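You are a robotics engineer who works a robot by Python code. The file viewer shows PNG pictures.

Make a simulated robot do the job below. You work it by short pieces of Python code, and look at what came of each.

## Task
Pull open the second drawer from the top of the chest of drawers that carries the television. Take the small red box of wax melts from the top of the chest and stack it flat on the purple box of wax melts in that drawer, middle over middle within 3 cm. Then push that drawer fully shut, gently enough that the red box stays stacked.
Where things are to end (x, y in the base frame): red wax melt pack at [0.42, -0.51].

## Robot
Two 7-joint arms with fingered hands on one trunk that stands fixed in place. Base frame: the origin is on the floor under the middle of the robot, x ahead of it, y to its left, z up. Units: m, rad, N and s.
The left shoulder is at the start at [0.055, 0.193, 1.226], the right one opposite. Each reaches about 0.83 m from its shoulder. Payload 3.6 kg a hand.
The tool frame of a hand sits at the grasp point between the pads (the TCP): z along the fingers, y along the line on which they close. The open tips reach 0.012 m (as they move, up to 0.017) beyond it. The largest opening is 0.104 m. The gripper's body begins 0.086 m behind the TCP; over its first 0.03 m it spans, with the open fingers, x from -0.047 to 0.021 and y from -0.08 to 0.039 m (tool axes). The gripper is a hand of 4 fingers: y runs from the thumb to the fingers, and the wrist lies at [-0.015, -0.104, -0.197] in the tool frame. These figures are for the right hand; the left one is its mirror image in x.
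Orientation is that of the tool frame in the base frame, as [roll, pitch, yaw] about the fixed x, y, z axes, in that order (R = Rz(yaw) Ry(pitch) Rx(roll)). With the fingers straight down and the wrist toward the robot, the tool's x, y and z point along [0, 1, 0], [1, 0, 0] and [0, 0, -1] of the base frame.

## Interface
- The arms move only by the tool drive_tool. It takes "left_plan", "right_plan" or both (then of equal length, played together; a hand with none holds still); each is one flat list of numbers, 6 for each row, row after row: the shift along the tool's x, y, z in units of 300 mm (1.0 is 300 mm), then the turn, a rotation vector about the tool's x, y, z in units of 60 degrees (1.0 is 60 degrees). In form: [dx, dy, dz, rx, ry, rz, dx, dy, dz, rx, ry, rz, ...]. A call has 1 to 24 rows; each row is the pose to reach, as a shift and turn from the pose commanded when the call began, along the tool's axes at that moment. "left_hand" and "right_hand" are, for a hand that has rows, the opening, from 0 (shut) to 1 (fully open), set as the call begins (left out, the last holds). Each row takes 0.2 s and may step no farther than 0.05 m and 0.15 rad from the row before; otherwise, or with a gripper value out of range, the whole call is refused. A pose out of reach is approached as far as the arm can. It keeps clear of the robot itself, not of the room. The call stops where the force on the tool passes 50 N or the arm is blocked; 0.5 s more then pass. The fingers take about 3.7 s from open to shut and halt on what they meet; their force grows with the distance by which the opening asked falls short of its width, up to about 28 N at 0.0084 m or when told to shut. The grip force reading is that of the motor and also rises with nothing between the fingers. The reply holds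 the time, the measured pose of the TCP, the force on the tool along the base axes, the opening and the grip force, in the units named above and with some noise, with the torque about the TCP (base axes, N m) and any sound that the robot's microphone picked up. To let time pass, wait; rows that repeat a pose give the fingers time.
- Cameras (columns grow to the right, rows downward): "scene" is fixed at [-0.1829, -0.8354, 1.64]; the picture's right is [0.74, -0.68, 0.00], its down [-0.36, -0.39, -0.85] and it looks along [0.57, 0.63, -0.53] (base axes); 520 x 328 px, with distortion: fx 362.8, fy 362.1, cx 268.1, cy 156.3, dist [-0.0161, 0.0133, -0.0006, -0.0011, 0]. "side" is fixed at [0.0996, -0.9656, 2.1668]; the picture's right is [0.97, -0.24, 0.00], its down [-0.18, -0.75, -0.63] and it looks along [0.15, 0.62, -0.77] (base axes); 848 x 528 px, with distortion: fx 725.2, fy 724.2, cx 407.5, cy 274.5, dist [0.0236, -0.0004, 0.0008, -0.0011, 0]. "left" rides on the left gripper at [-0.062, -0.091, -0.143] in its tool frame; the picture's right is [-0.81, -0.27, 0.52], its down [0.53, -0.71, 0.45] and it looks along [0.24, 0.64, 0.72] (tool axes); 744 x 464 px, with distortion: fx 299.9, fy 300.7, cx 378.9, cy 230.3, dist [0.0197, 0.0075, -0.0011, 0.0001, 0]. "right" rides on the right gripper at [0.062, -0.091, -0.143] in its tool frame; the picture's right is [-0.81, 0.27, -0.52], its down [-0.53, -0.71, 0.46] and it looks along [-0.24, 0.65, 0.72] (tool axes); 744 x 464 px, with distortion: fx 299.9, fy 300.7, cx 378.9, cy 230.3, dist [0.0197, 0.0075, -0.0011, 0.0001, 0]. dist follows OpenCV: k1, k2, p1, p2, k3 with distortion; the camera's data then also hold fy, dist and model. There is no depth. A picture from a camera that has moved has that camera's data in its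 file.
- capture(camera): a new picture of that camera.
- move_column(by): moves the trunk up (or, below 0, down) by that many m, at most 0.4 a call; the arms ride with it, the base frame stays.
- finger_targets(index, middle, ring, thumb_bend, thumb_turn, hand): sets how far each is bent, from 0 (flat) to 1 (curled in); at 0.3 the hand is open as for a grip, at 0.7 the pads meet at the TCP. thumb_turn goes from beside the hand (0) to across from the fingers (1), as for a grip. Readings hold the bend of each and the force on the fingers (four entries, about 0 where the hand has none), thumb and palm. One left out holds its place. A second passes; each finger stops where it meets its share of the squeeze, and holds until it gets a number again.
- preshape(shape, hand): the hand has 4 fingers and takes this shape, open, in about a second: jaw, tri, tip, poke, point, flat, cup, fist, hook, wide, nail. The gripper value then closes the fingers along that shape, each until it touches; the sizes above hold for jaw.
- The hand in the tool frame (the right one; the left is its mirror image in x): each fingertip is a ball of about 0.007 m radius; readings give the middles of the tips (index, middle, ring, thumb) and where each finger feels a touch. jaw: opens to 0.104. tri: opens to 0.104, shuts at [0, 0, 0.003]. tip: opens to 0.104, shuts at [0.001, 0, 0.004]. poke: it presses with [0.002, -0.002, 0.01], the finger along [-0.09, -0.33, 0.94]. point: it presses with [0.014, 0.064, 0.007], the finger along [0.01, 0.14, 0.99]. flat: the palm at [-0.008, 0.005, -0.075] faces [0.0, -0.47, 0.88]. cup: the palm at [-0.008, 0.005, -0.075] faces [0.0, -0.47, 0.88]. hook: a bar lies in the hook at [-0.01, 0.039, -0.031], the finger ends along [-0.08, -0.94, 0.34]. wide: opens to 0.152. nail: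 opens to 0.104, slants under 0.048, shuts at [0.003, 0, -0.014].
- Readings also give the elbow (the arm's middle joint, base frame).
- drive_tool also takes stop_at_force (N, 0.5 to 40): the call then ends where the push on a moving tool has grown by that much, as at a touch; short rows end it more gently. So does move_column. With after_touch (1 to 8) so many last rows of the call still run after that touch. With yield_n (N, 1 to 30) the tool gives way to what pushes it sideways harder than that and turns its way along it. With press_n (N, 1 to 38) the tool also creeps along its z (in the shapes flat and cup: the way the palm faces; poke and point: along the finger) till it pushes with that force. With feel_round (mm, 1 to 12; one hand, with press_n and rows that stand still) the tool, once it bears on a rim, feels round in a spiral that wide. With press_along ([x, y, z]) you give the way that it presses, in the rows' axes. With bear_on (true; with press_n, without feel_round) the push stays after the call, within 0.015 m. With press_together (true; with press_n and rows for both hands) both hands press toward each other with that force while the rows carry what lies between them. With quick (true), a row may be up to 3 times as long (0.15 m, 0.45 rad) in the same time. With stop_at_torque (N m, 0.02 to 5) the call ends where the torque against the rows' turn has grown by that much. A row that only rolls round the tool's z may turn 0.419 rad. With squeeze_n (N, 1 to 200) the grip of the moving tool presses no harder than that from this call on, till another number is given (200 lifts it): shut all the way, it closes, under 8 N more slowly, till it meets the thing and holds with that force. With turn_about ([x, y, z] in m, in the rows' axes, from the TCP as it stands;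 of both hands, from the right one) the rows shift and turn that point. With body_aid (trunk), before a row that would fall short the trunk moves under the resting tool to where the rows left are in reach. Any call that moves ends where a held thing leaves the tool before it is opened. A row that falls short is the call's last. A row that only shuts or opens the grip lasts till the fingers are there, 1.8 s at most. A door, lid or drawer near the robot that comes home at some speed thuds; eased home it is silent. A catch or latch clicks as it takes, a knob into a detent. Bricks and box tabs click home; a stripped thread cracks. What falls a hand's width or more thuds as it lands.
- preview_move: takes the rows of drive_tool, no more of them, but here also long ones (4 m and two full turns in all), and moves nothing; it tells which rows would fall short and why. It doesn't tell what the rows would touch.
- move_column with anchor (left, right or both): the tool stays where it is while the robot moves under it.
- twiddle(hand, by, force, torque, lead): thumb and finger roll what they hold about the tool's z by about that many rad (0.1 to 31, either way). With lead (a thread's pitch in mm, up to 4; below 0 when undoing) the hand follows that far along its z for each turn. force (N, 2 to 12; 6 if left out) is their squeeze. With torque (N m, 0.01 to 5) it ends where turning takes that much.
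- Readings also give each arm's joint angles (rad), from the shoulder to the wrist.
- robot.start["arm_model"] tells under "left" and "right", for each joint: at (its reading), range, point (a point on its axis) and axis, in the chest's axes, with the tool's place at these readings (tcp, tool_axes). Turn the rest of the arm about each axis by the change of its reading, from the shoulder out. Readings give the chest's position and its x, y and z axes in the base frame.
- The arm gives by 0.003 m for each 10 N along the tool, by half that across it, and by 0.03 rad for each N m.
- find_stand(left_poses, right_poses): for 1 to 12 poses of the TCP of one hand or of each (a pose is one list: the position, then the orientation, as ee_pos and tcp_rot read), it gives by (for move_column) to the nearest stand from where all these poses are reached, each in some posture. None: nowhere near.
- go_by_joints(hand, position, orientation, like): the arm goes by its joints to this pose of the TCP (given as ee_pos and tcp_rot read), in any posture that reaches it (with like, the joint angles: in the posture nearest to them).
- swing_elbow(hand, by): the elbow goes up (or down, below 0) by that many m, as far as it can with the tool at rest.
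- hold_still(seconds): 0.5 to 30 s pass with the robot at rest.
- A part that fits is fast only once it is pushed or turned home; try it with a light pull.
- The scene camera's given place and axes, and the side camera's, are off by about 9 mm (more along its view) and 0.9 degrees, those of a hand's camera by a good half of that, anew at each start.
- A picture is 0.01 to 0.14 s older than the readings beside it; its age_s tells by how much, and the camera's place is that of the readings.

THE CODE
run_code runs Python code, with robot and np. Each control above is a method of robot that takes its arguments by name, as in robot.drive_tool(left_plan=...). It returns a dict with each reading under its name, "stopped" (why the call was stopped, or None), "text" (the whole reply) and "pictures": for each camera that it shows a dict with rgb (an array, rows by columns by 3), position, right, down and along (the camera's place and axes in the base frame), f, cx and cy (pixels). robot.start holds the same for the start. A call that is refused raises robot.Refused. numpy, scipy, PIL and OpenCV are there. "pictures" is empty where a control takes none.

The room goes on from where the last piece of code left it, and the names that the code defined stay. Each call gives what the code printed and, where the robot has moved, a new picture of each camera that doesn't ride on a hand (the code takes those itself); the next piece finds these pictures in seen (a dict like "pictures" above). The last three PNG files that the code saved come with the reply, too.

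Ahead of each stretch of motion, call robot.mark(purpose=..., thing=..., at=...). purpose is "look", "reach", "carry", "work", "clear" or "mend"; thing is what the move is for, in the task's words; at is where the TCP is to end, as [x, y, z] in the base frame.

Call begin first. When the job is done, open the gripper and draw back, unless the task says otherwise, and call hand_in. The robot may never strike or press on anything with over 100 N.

Request:
begin()

```text
The code runs in /workdir/runs/start0.
t: 0.0
left_ee_pos: [0.417, -0.0482, 1.4187]
left_tcp_rot: [3.141, 0.002, 1.573]
left_contact_force: [-0.3, 0.5, 0.0]
left_wrist_torque: [0.01, 0.04, -0.03]
left_finger_gap: 0.1036
left_grasp_force: 0.1
left_shape: jaw
left_bend: [0.3, 0.3, 0.3, 0.3, 0.97]
left_finger forces: [0.0, 0.1, 0.0, 0.1, 0.1, 0.0]
left_fingertips: [[-0.0067, 0.0581, 0.0031], [0.0114, 0.059, 0.0035], [0.0279, 0.0604, 0.0004], [0.0005, -0.0595, 0.0015]]
left_joint angles: [2.738, 0.117, -1.227, 1.26, 1.587, -1.95, 1.171]
left_elbow: [0.2732, 0.2003, 1.4511]
right_ee_pos: [0.2671, -0.3238, 1.4281]
right_tcp_rot: [3.141, -0.001, 1.573]
right_contact_force: [-0.4, -0.2, -0.3]
right_wrist_torque: [-0.01, -0.02, -0.01]
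right_finger_gap: 0.1036
right_grasp_force: 0.1
right_shape: jaw
right_bend: [0.3, 0.3, 0.3, 0.3, 0.97]
right_finger forces: [0.1, 0.0, 0.0, 0.1, 0.0, 0.0]
right_fingertips: [[0.0057, 0.0579, 0.0025], [-0.011, 0.0588, 0.0041], [-0.028, 0.059, 0.0005], [0.0002, -0.0585, 0.0022]]
right_joint angles: [0.855, 2.201, 0.541, 1.709, -0.906, 1.738, -2.71]
right_elbow: [-0.0111, -0.434, 1.4158]
trunk travel left (down, up): [-0.455, 0.081]
chest position: [0.0371, 0.0005, 1.2345]
chest axes: [[0.9233, 0.0004, -0.384], [-0.0004, 1.0, 0.0], [0.384, 0.0002, 0.9233]]
at 0 s; pictures: scene, side
```

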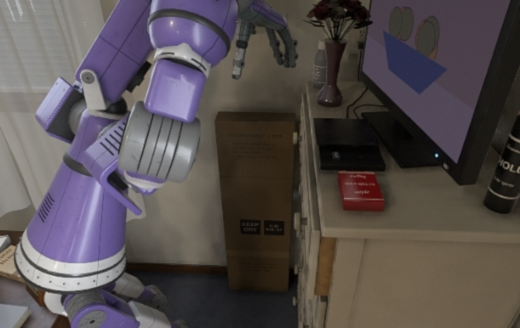

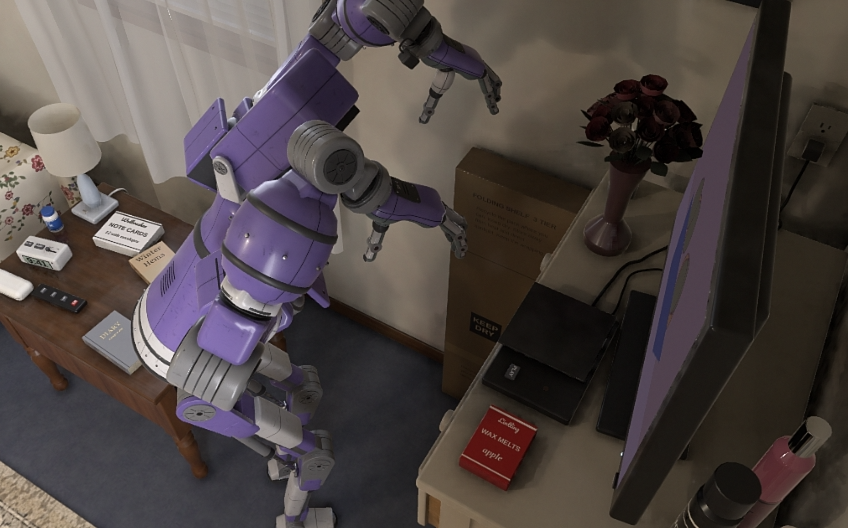

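```python
import numpy as np, cv2, os, pickle
from PIL import Image
print(os.getcwd())
print(robot.start.keys())
pics={}
for c in ['scene','side','left','right']:
    r=robot.capture(camera=c)
    p=r['pictures'][c]
    pics[c]=p
    print(c,{k:(v if k!='rgb' else v.shape) for k,v in p.items()})
    Image.fromarray(p['rgb']).resize((p['rgb'].shape[1]*2,p['rgb'].shape[0]*2),Image.LANCZOS).save(f'{c}0.png')
print(robot.start['arm_model'])
print(r['text'])
```

```text
/workdir/runs/start0
dict_keys(['stopped', 'text', 't', 'left_ee_pos', 'left_tcp_rot', 'left_contact_force', 'left_wrist_torque', 'left_finger_gap', 'left_grasp_force', 'left_shape', 'left_bend', 'left_finger forces', 'left_fingertips', 'left_joint angles', 'left_elbow', 'right_ee_pos', 'right_tcp_rot', 'right_contact_force', 'right_wrist_torque', 'right_finger_gap', 'right_grasp_force', 'right_shape', 'right_bend', 'right_finger forces', 'right_fingertips', 'right_joint angles', 'right_elbow', 'trunk travel left (down, up)', 'chest position', 'chest axes', 'pictures', 'arm_model'])
scene {'position': array([-0.1829, -0.8354,  1.64  ]), 'right': array([ 0.7368, -0.6761,  0.    ]), 'down': array([-0.3571, -0.3891, -0.8491]), 'along': array([ 0.5741,  0.6257, -0.5282]), 'f': 362.8, 'cx': 268.1, 'cy': 156.3, 'fy': 362.1, 'dist': array([-0.0161,  0.0133, -0.0006, -0.0011,  0.    ]), 'model': 'radial', 'age_s': 0.021, 'rgb': (328, 520, 3)}
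side {'position': array([ 0.0996, -0.9656,  2.1668]), 'right': array([ 0.9716, -0.2365,  0.    ]), 'down': array([-0.183 , -0.7521, -0.6331]), 'along': array([ 0.1497,  0.6152, -0.774 ]), 'f': 725.2, 'cx': 407.5, 'cy': 274.5, 'fy': 724.2, 'dist': array([ 0.0236, -0.0004,  0.0008, -0.0011,  0.    ]), 'model': 'radial', 'age_s': 0.017, 'rgb': (528, 848, 3)}
left {'position': array([ 0.3276, -0.1116,  1.5631]), 'right': array([-0.2746, -0.8112, -0.5164]), 'down': array([-0.7141,  0.5317, -0.4554]), 'along': array([ 0.6439,  0.2437, -0.7253]), 'f': 299.9, 'cx': 378.9, 'cy': 230.3, 'fy': 300.7, 'dist': array([ 0.0197,  0.0075, -0.0011,  0.0001,  0.    ]), 'model': 'radial', 'age_s': 0.048, 'rgb': (464, 744, 3)}
right {'position': array([ 0.1759, -0.261 ,  1.5713]), 'right': array([ 0.2753, -0.8102,  0.5174]), 'down': array([-0.7126, -0.5333, -0.4558]), 'along': array([ 0.6453, -0.2432, -0.7242]), 'f': 299.9, 'cx': 378.9, 'cy': 230.3, 'fy': 300.7, 'dist': array([ 0.0197,  0.0075, -0.0011,  0.0001,  0.    ]), 'model': 'radial', 'age_s': 0.037, 'rgb': (464, 744, 3)}
{'left': {'at': [2.73929, 0.11676, -1.22784, 1.25943, 1.58703, -1.94988, 1.17042], 'range': [[-1.15192, 2.96706], [-0.40143, 2.56563], [-2.56563, 2.56563], [0.03491, 2.51327], [-2.86234, 2.86234], [-2.00713, 2.00713], [-3.00197, 3.00197]], 'point': [[0.02, 0.1246, 0.0], [0.02, 0.1926, 0.0], [0.0564, 0.2035, 0.0855], [0.1336, 0.2017, 0.2919], [0.1343, 0.1345, 0.3614], [0.108, -0.0329, 0.4596], [0.1554, -0.0329, 0.4317]], 'axis': [[0.0, -1.0, 0.0], [-0.9201, 0.0, 0.3916], [-0.3889, -0.1165, -0.9139], [0.8819, -0.334, -0.3327], [0.1345, 0.8547, -0.5014], [-0.4662, -0.3919, -0.7931], [-0.8621, 0.0, 0.5067]], 'slides': [False, False, False, False, False, False, False], 'tcp': [0.2801, -0.048, 0.3175], 'tool_axes': [[-0.0012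, 1.0, -0.002], [0.9235, 0.0019, 0.3836], [0.3836, -0.0014, -0.9235]]}, 'right': {'at': [0.85434, 2.20138, 0.54088, 1.70885, -0.90548, 1.73922, -2.71119], 'range': [[-1.15192, 2.96706], [-0.40143, 2.56563], [-2.56563, 2.56563], [0.03491, 2.51327], [-2.86234, 2.86234], [-2.00713, 2.00713], [-3.00197, 3.00197]], 'point': [[0.02, -0.1246, 0.0], [0.02, -0.1926, 0.0], [-0.0216, -0.2682, 0.0362], [-0.1115, -0.4357, 0.1476], [-0.0949, -0.4199, 0.2415], [-0.0346, -0.3393, 0.4095], [0.0129, -0.3392, 0.3817]], 'axis': [[0.0, -1.0, 0.0], [-0.6567, 0.0, -0.7542], [-0.4447, -0.8076, 0.3872], [-0.8603, 0.5055, 0.0663], [0.3081, 0.4118, 0.8576], [-0.2115, 0.9086, -0.3603], [0.8628, 0.0003, -0.5056]], 'slides': [False, False, False, False, False, False, False], 'tcp': [0.1377, -0.3242, 0.2676], 'tool_axes': [[-0.0006, 1.0, -0.0004], [0.923, 0.0007, 0.3848], [0.3848, -0.0001, -0.923]]}}
taken
at 0 s; pictures: side0.png, left0.png, right0.png
```

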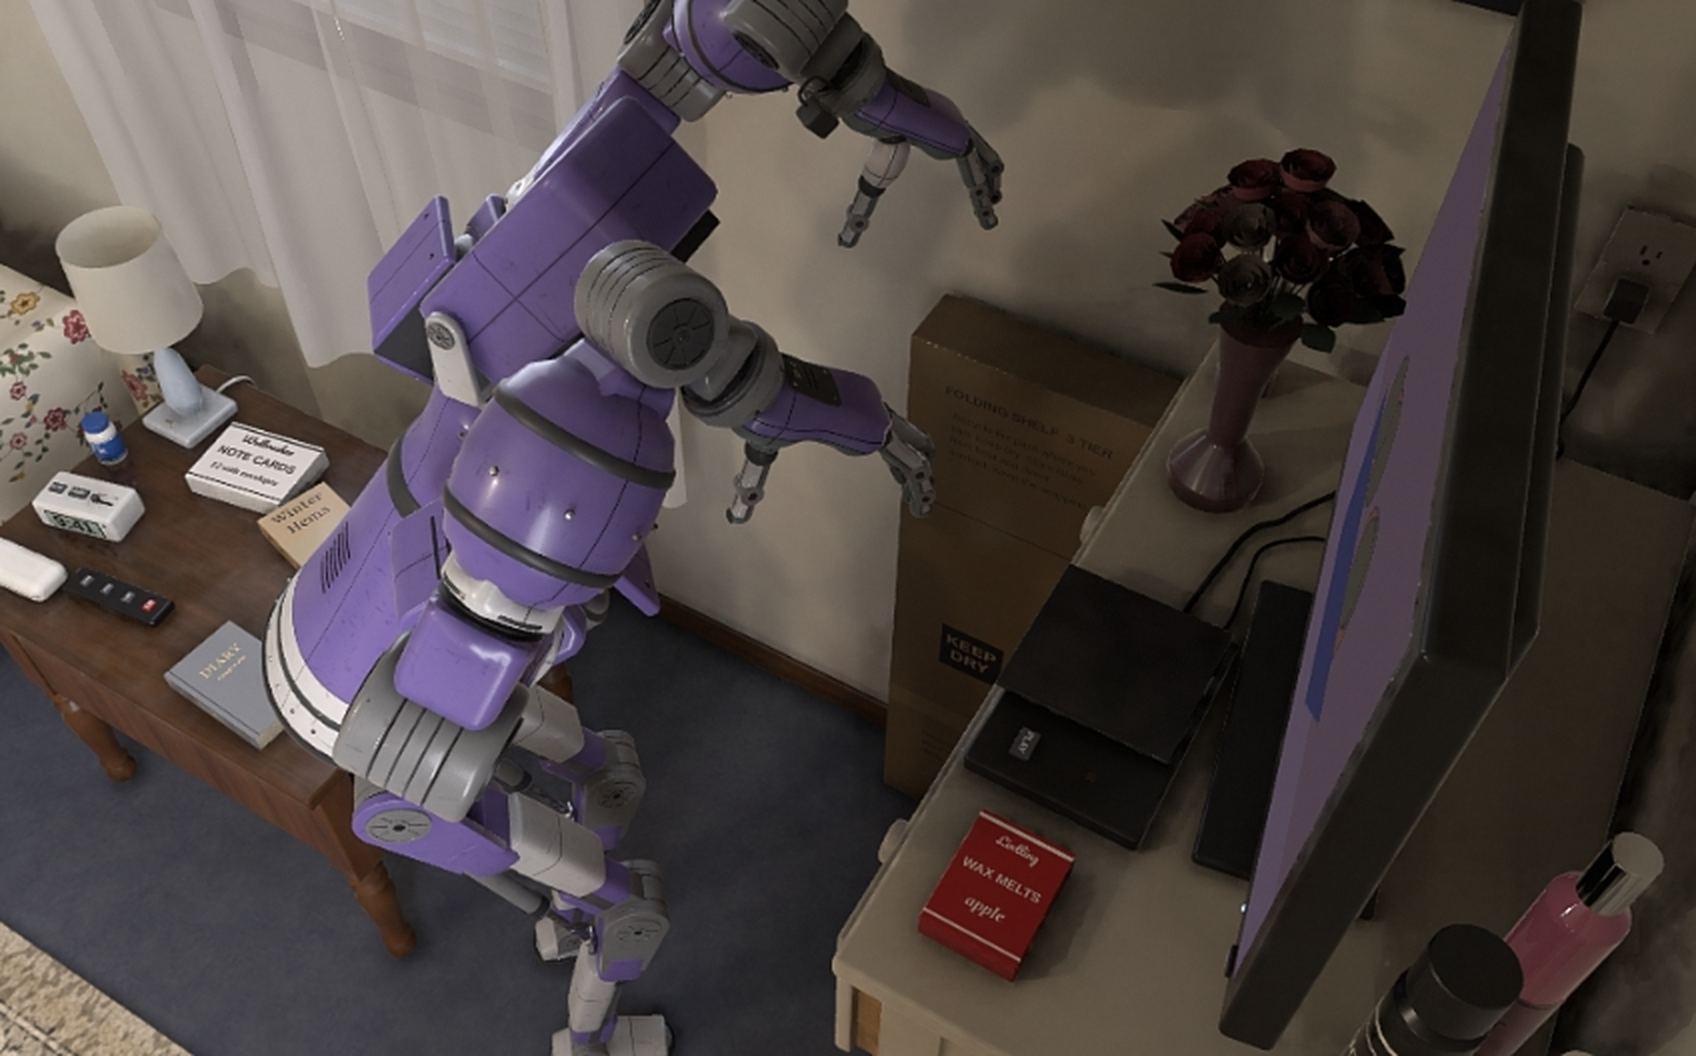

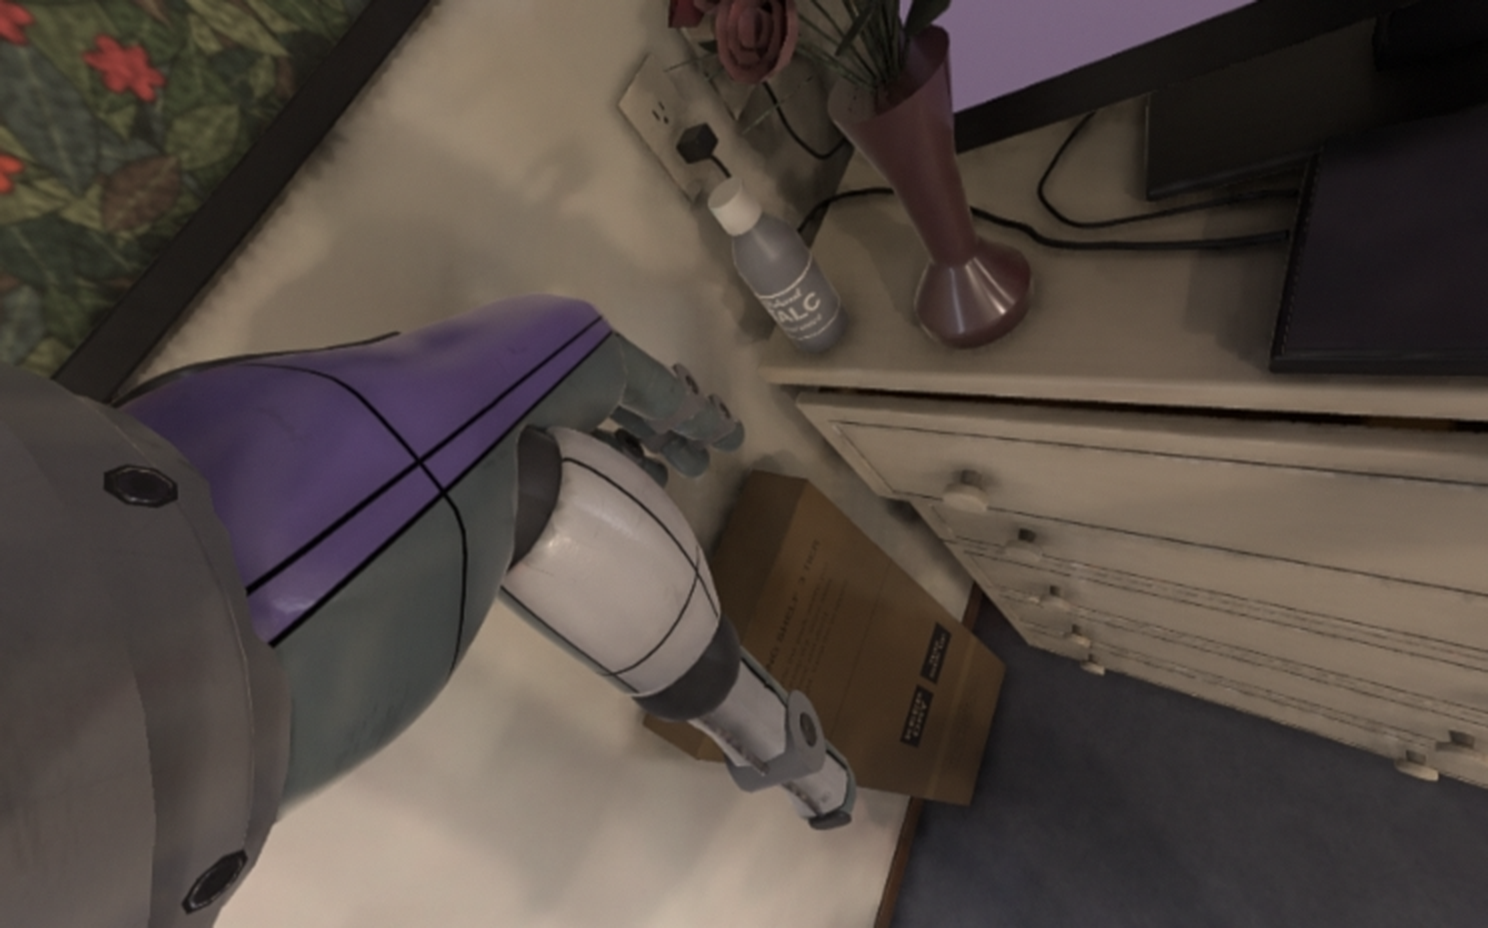

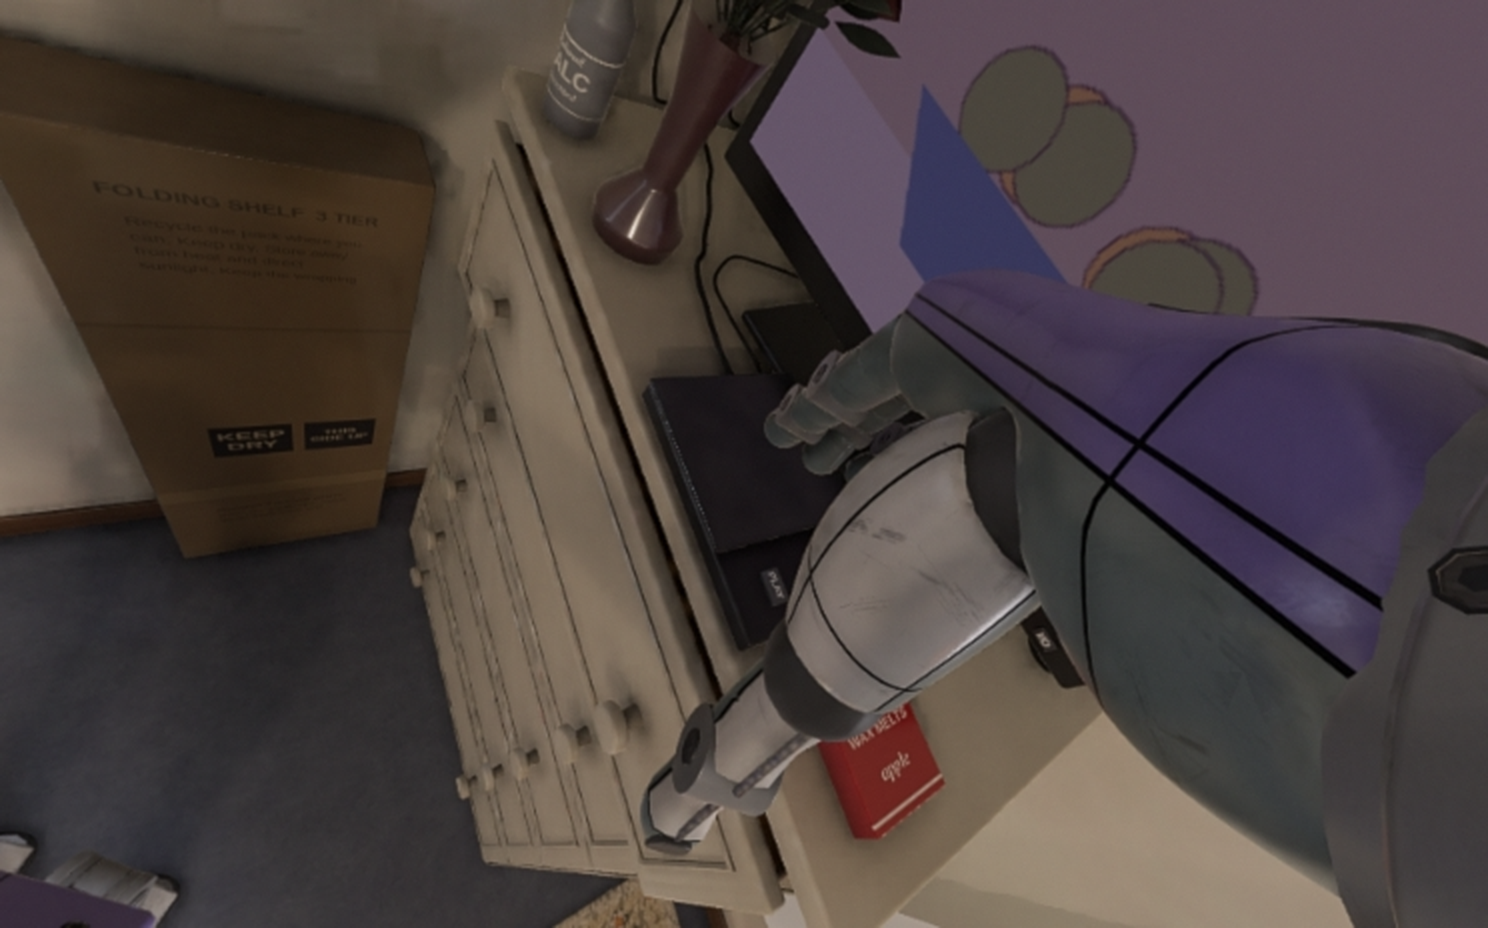

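```python
def crop(p,x0,y0,x1,y1,s,name,gain=1.0,grid=10):
    im=p['rgb'][y0:y1,x0:x1].astype(np.float32)*gain
    im=np.clip(im,0,255).astype(np.uint8)
    im=cv2.resize(im,None,fx=s,fy=s,interpolation=cv2.INTER_CUBIC)
    im=np.ascontiguousarray(im)
    for x in range((x0//grid+1)*grid,x1,grid):
        X=int((x-x0+0.5)*s)
        cv2.line(im,(X,0),(X,8),(255,255,0),1)
        if (x//grid)%2==0: cv2.putText(im,str(x),(X-12,20),0,0.38,(255,255,0),1)
    for y in range((y0//grid+1)*grid,y1,grid):
        Y=int((y-y0+0.5)*s)
        cv2.line(im,(0,Y),(8,Y),(255,255,0),1)
        if (y//grid)%2==0: cv2.putText(im,str(y),(10,Y+4),0,0.38,(255,255,0),1)
    Image.fromarray(im).save(name)
crop(pics['scene'],240,60,440,328,5,'a.png',1.5)
crop(pics['right'],180,20,440,464,3,'b.png',1.5)
crop(pics['left'],370,160,744,420,4,'c.png',1.4)
```

```text
at 0 s; pictures: a.png, b.png, c.png
```

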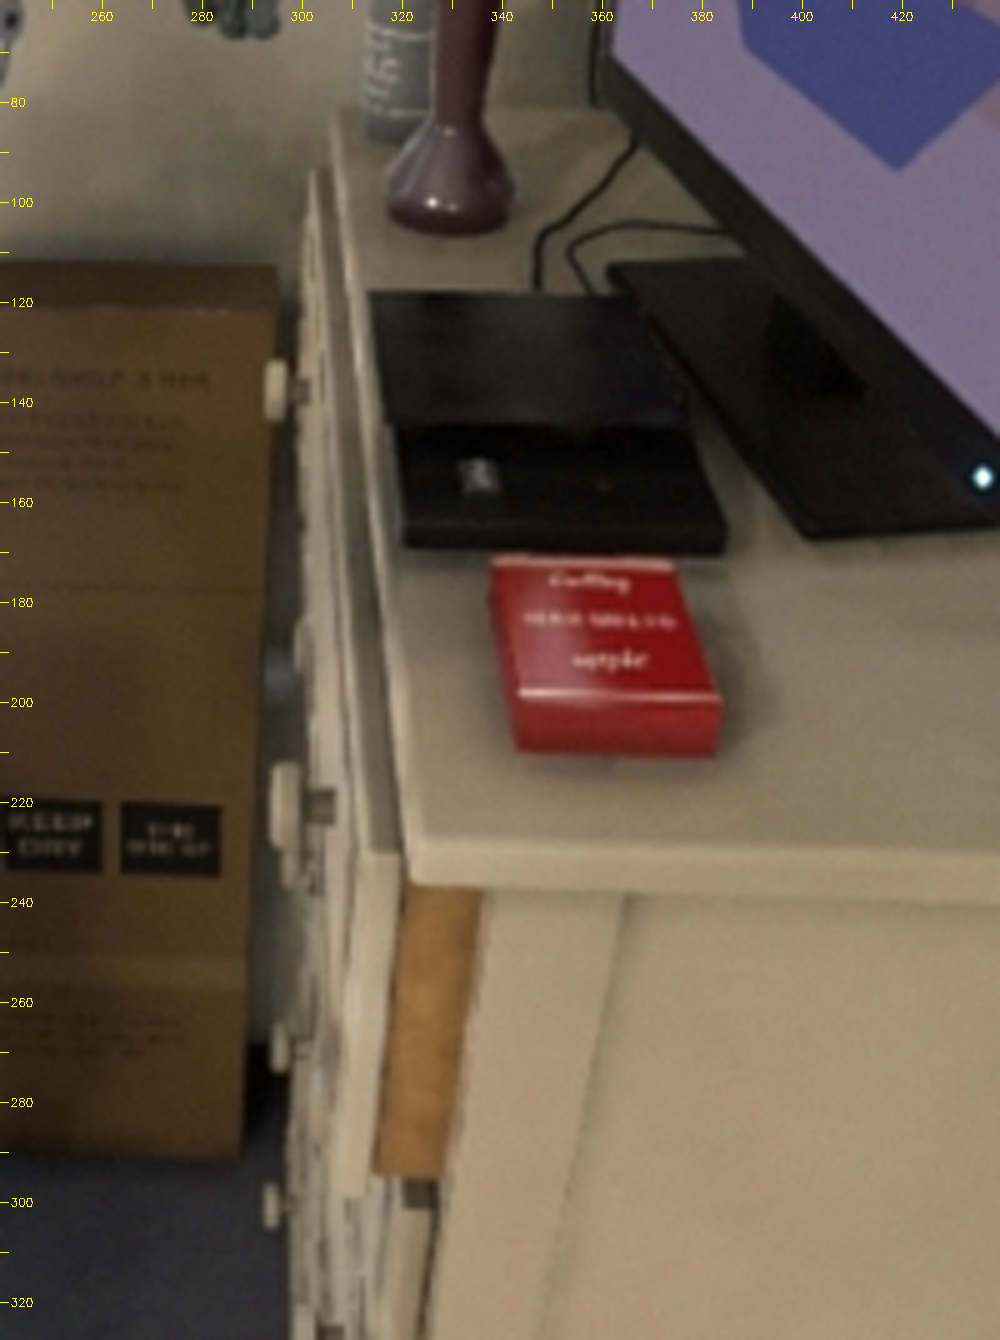

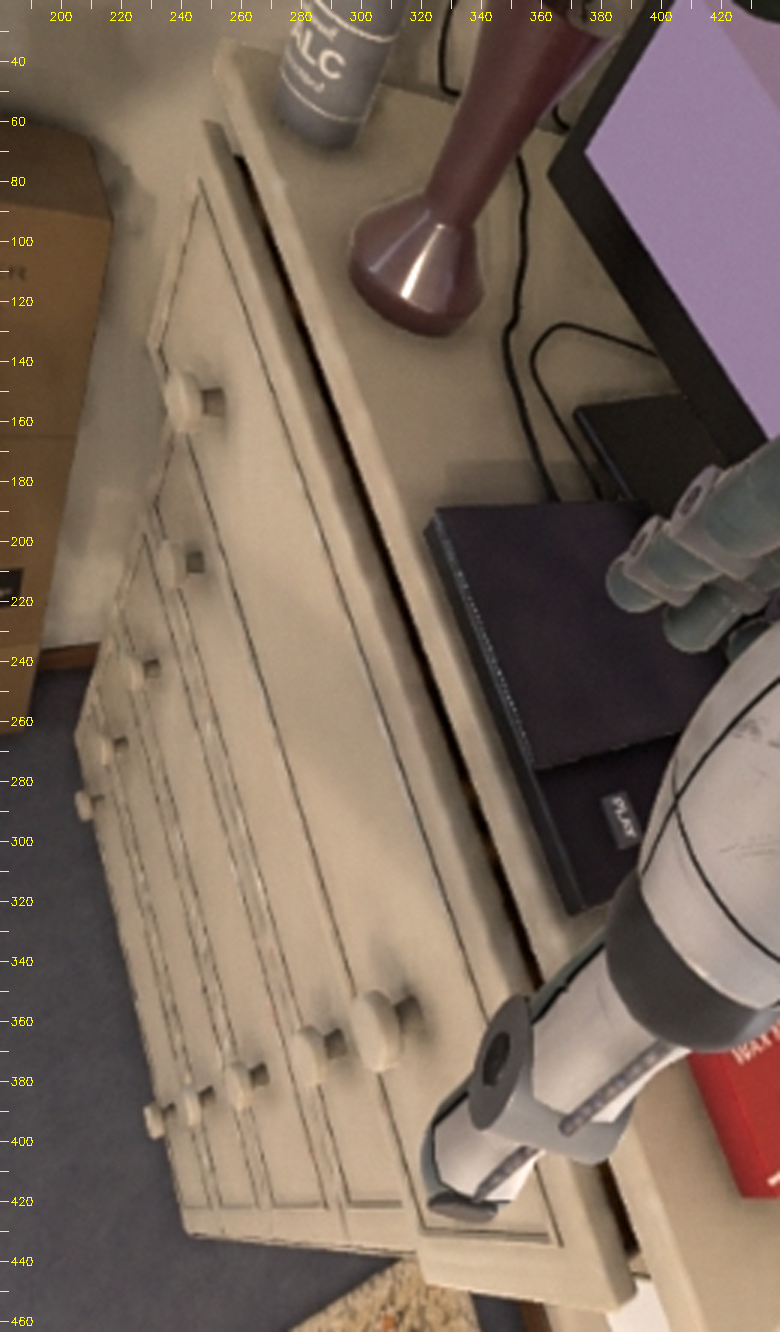

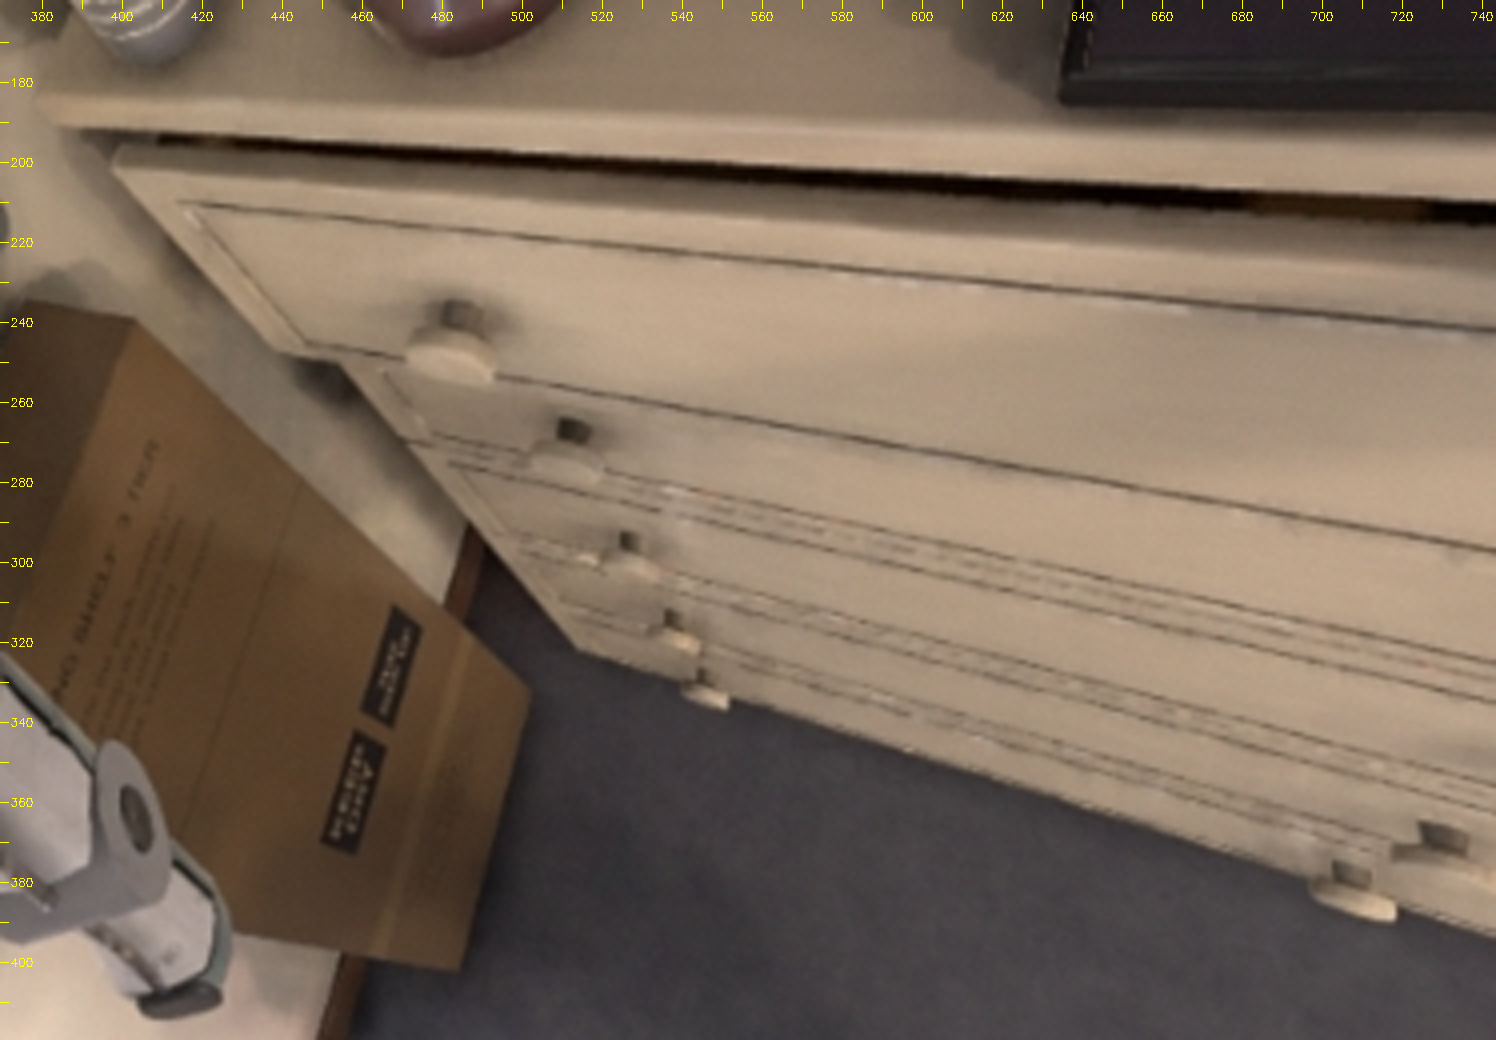

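```python
def K(p): return np.array([[p['f'],0,p['cx']],[0,p.get('fy',p['f']),p['cy']],[0,0,1]])
def ray(p,u,v):
    xy=cv2.undistortPoints(np.array([[[u,v]]],float),K(p),np.array(p['dist'],float))[0,0]
    d=xy[0]*np.array(p['right'])+xy[1]*np.array(p['down'])+np.array(p['along'])
    return np.array(p['position'],float),d/np.linalg.norm(d)
def proj(p,X):
    X=np.atleast_2d(X)-np.array(p['position'])
    C=np.stack([X@p['right'],X@p['down'],X@p['along']],1)
    uv,_=cv2.projectPoints(C,np.zeros(3),np.zeros(3),K(p),np.array(p['dist'],float))
    return uv[:,0]
def tri(obs):
    A=np.zeros((3,3));b=np.zeros(3)
    for p,u,v in obs:
        o,d=ray(p,u,v);M=np.eye(3)-np.outer(d,d);A+=M;b+=M@o
    X=np.linalg.solve(A,b)
    return X,[np.round(proj(p,X)[0]-[u,v],1).tolist() for p,u,v in obs]
def onz(p,u,v,z):
    o,d=ray(p,u,v);return o+d*(z-o[2])/d[2]
np.set_printoptions(precision=4,suppress=True)
S,D,L,R=pics['scene'],pics['side'],pics['left'],pics['right']
pts={
'k1L':[(S,294,137.5),(L,482,249.5),(R,239.5,153.5),(D,545,261)],
'k1R':[(S,296,220.5),(R,303.5,363),(D,446,420)],
'k2L':[(L,511,275.5),(R,237,207.5),(S,300,189)],
'k3L':[(L,527.5,301.5),(R,224,243.5),(S,297.5,233)],
'k4L':[(L,539,319.5),(R,214.5,269),(S,295.5,269)],
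'k5L':[(L,545.7,333.5),(R,207.7,288),(S,294,300.5)],
'k5R':[(L,708,386),(R,230.5,393)],
'k4R':[(L,731,378),(R,242.5,389)],
'topFL':[(L,379,184),(R,253,34),(S,306,81.5)],
'topFR':[(S,322,228),(D,418,475),(R,414,455)],
'red_nl':[(S,343,200.5),(D,459.5,458),(R,433,419)],
'red_nr':[(S,384,201.5),(D,508,483),(R,472,391)],
'red_fl':[(S,338,170),(D,491,404.5)],
'red_fr':[(S,374,171),(D,538,428)],
}
for k,o in pts.items(): print(k,*tri(o))
crop(D,400,370,580,528,7,'a.png',1.4)
crop(R,380,320,520,464,7,'b.png',1.5)
```

```text
k1L [ 0.599  -0.1078  1.0539] [[-0.8, -0.5], [-0.9, 3.0], [3.3, 3.7], [2.4, -2.3]]
k1R [ 0.3065 -0.3998  1.0488] [[-0.2, 1.7], [1.4, 0.6], [0.7, -3.0]]
k2L [ 0.6226 -0.1287  0.8384] [[-2.1, 1.5], [2.8, 1.7], [-0.3, -0.6]]
k3L [ 0.621  -0.1303  0.6216] [[-2.2, 1.7], [3.1, 1.5], [-0.4, -0.6]]
k4L [ 0.6172 -0.1323  0.4157] [[-2.2, 1.8], [3.7, 1.0], [-0.7, -0.5]]
k5L [ 0.6188 -0.1305  0.1988] [[-1.7, 1.0], [3.3, 0.5], [-1.1, -0.2]]
k5R [ 0.3199 -0.408   0.2607] [[0.1, 2.9], [2.3, -1.2]]
k4R [ 0.3215 -0.4142  0.4419] [[0.1, 3.1], [2.4, -1.2]]
topFL [ 0.7552 -0.0136  1.1892] [[-2.1, 2.5], [2.9, 4.6], [0.1, -1.4]]
topFR [ 0.2243 -0.5431  1.1811] [[2.4, -0.1], [4.3, -2.9], [-3.3, 9.1]]
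red_nl [ 0.2755 -0.5443  1.2131] [[1.2, 1.9], [-1.5, -2.9], [1.0, -0.9]]
red_nr [ 0.3286 -0.5989  1.218 ] [[2.2, 0.2], [-1.3, -1.8], [-1.0, 0.4]]
red_fl [ 0.3428 -0.4792  1.2204] [[1.2, 0.8], [-1.1, -1.8]]
red_fr [ 0.3977 -0.53    1.2179] [[1.3, 0.9], [-1.1, -2.0]]
at 0 s; pictures: a.png, b.png
```

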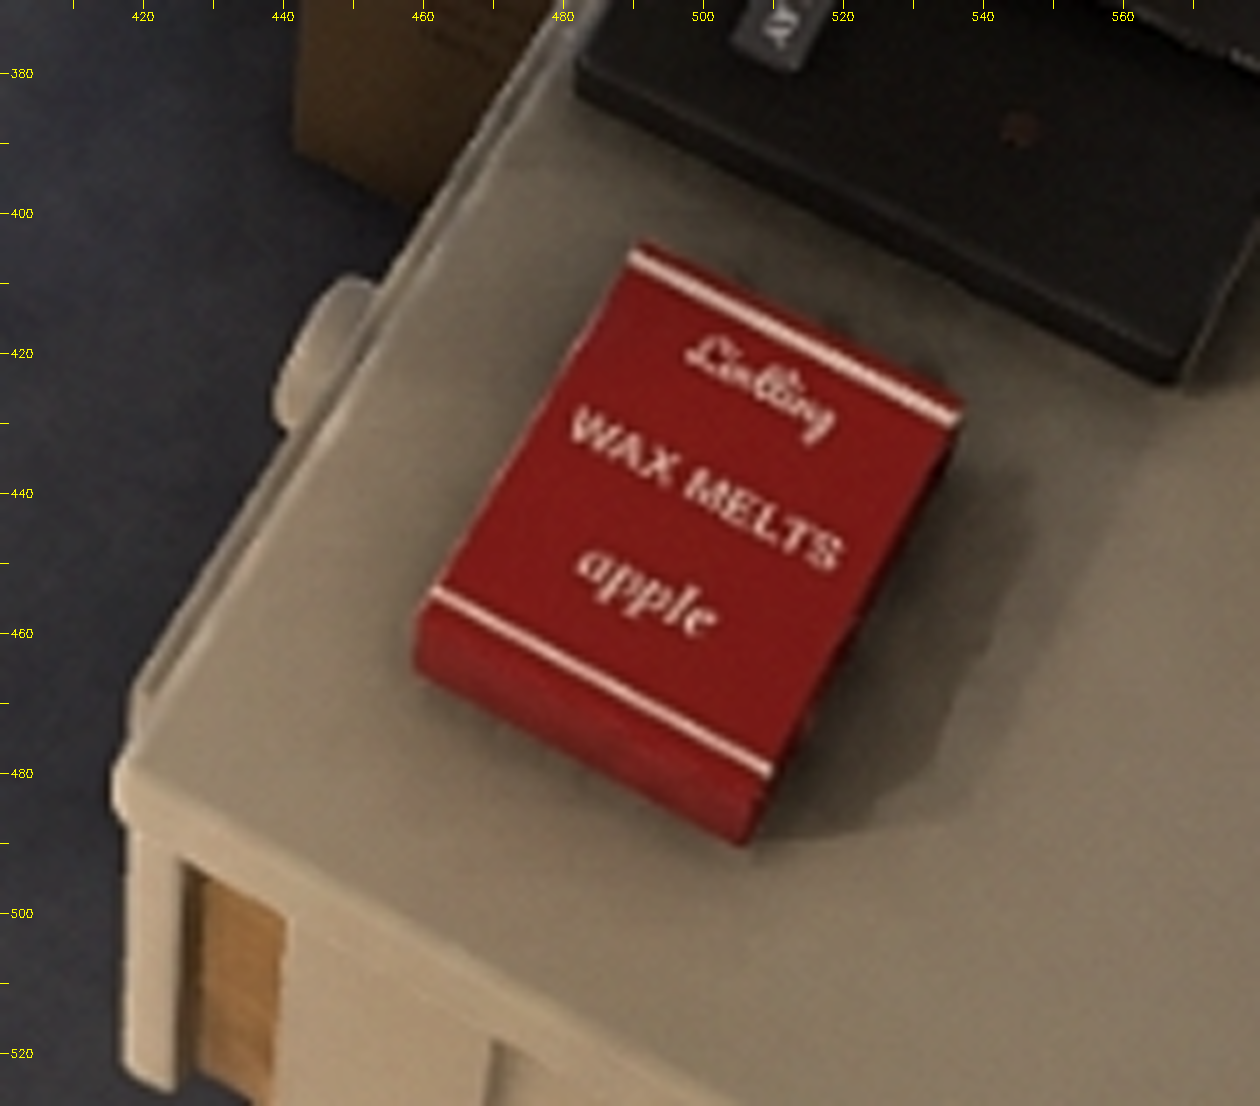

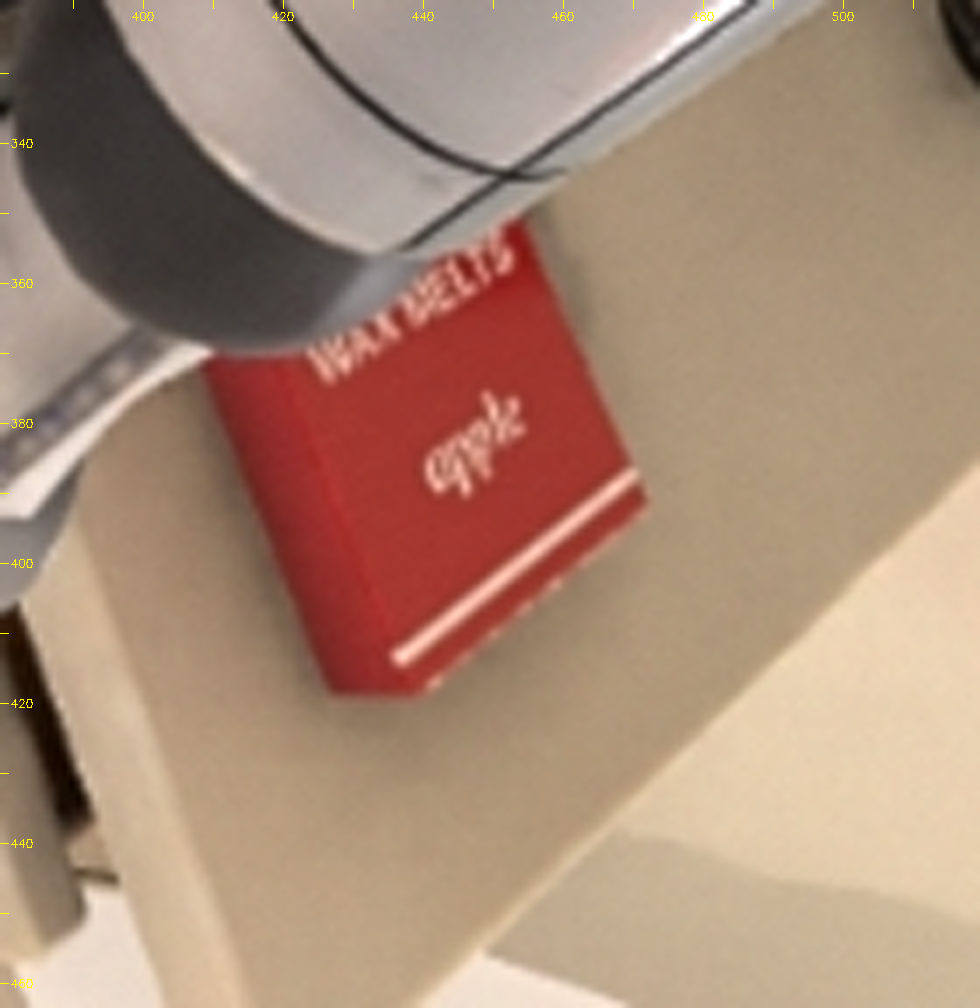

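```python
def cap(c,n=4):
    ps=[robot.capture(camera=c) for _ in range(n)]
    p=dict(ps[-1]['pictures'][c])
    p['rgb']=np.mean([q['pictures'][c]['rgb'].astype(np.float32) for q in ps],0).round().astype(np.uint8)
    for k in ['position','right','down','along']:
        p[k]=np.mean([q['pictures'][c][k] for q in ps],0)
    return p
S,D,L,R=[cap(c,6) for c in ['scene','side','left','right']]
r=robot.capture(camera='left'); print(r.keys())
print(L['position'],pics['left']['position'])
crop(D,340,60,600,370,4,'a.png',1.6)
crop(S,200,30,400,300,5,'b.png',1.8)
crop(D,460,250,680,450,6,'c.png',2.8)
```

```text
dict_keys(['stopped', 'text', 'taken', 'pictures'])
[ 0.3276 -0.1116  1.5631] [ 0.3276 -0.1116  1.5631]
at 0 s; pictures: a.png, b.png, c.png
```

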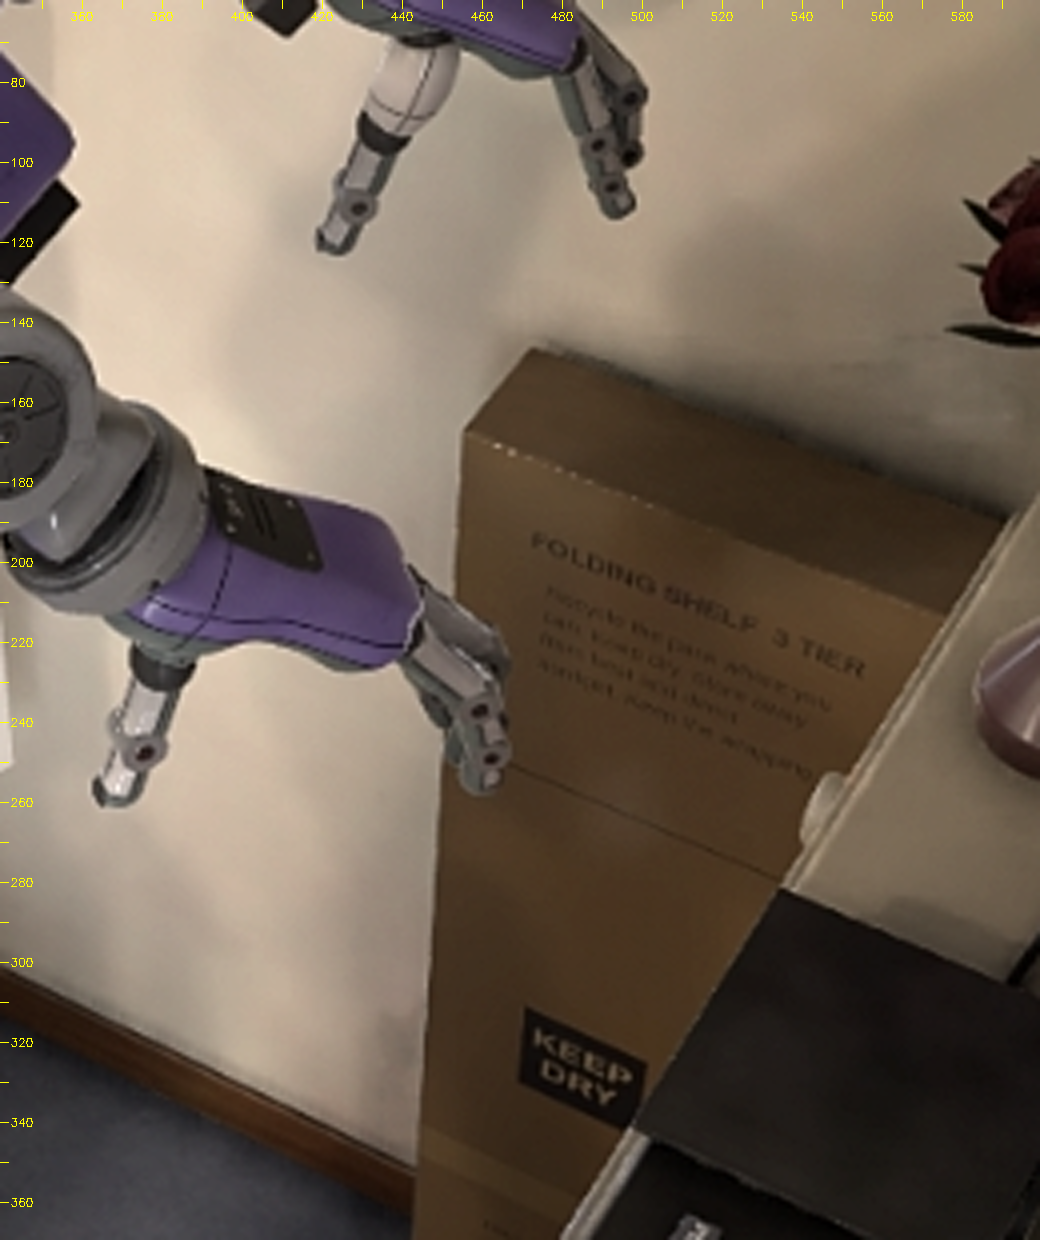

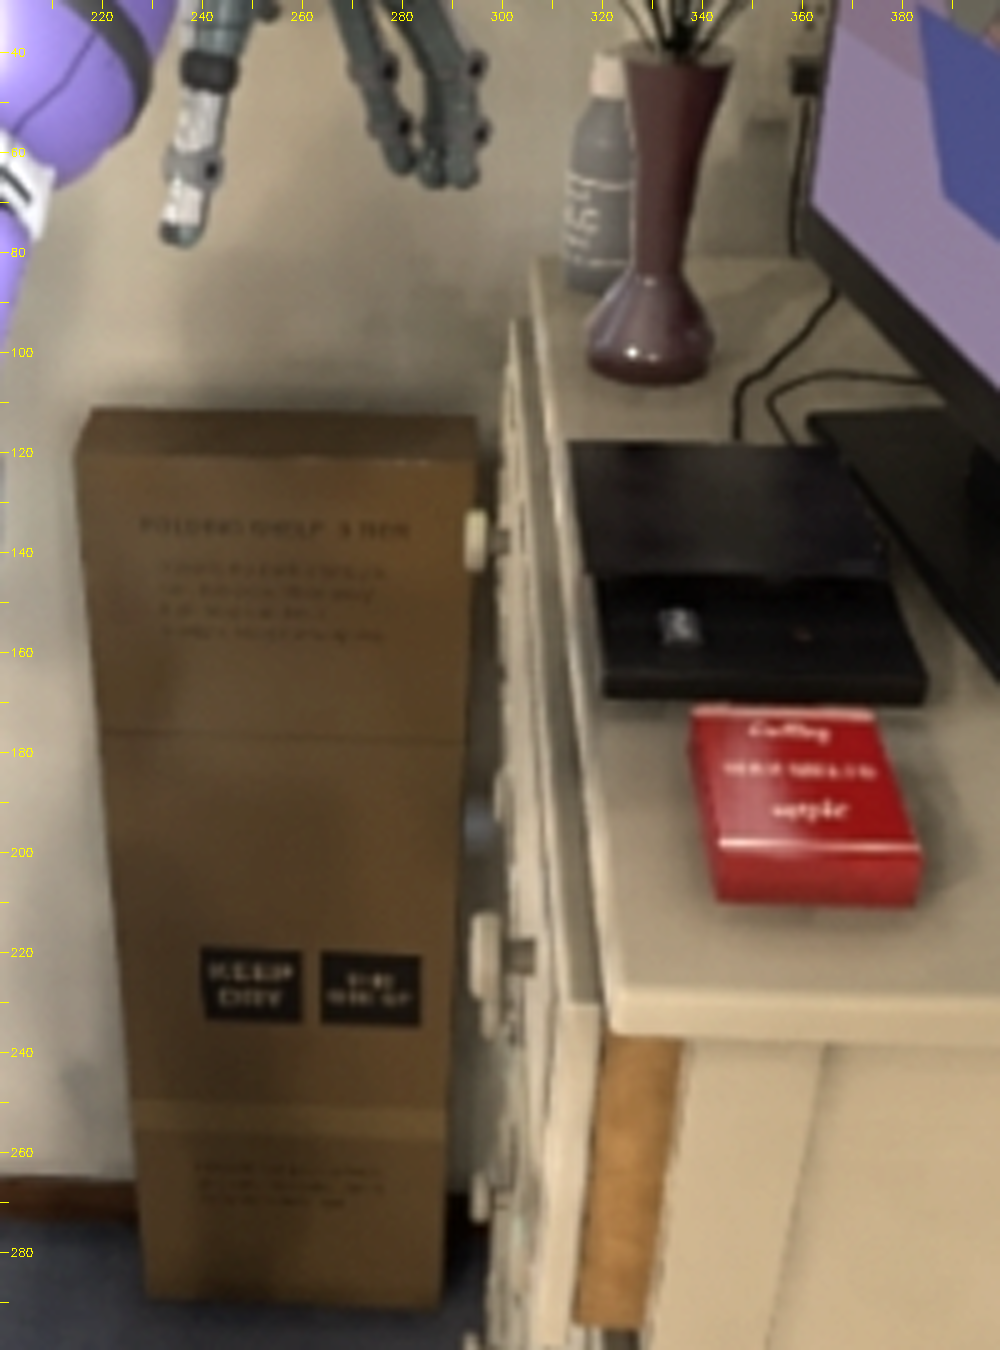

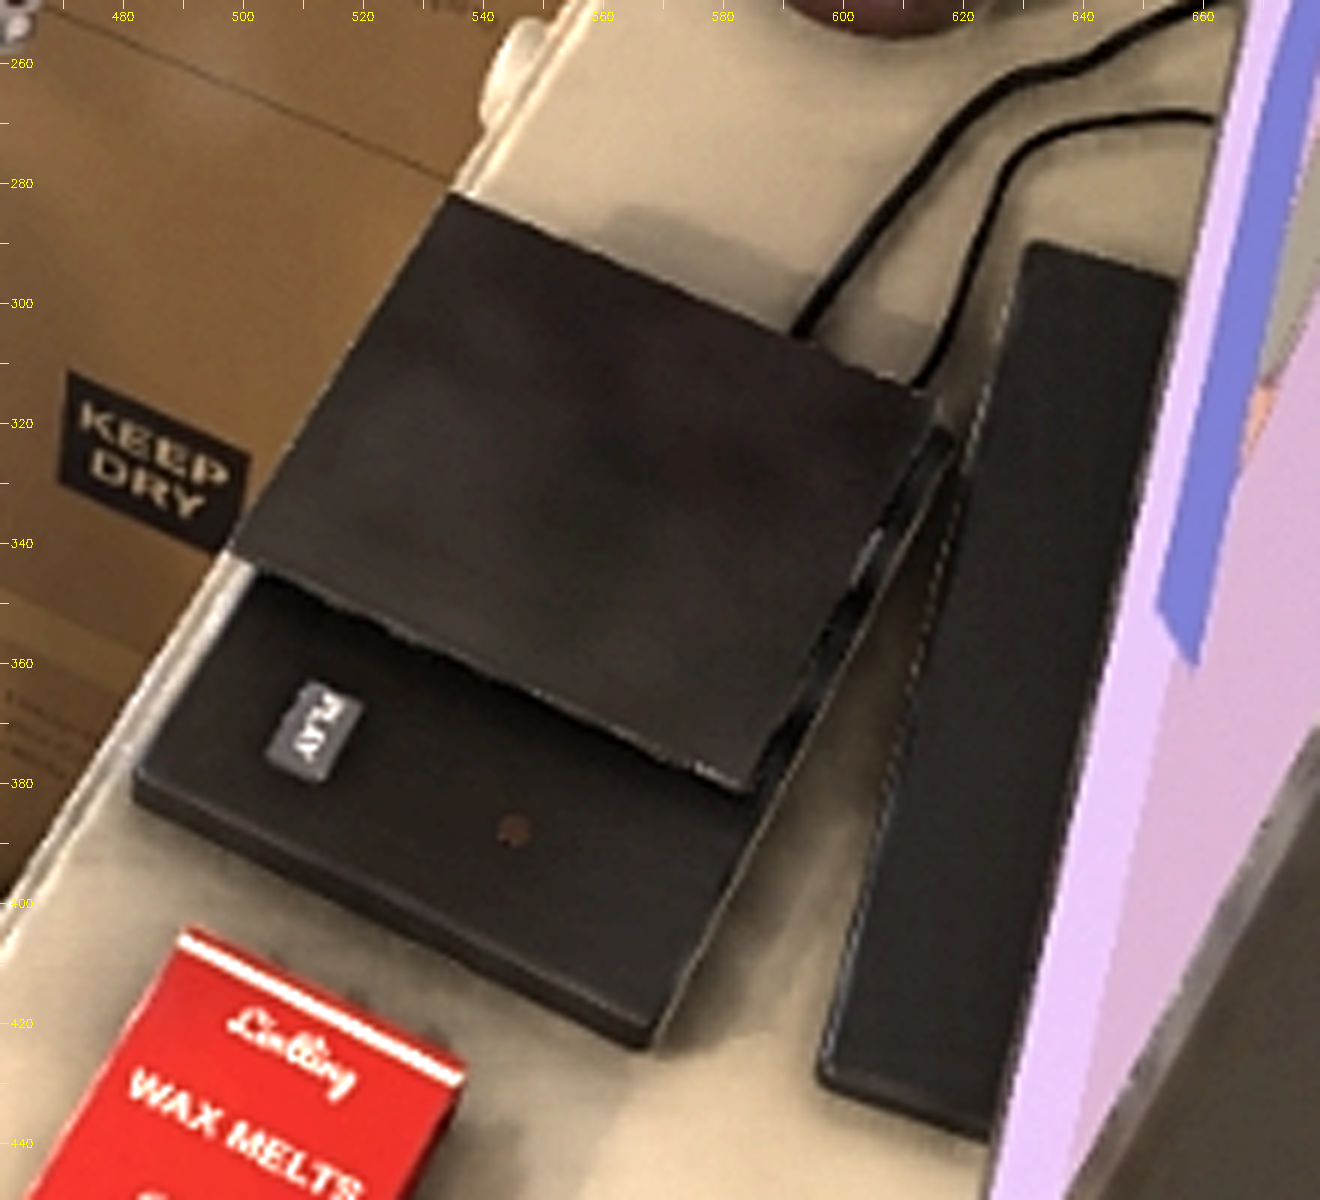

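```python
crop(R,60,40,260,300,5,'a.png',2.0)
crop(L,300,170,520,430,5,'b.png',1.6)
crop(R,300,140,460,440,4,'c.png',2.2)
```

```text
at 0 s; pictures: a.png, b.png, c.png
```

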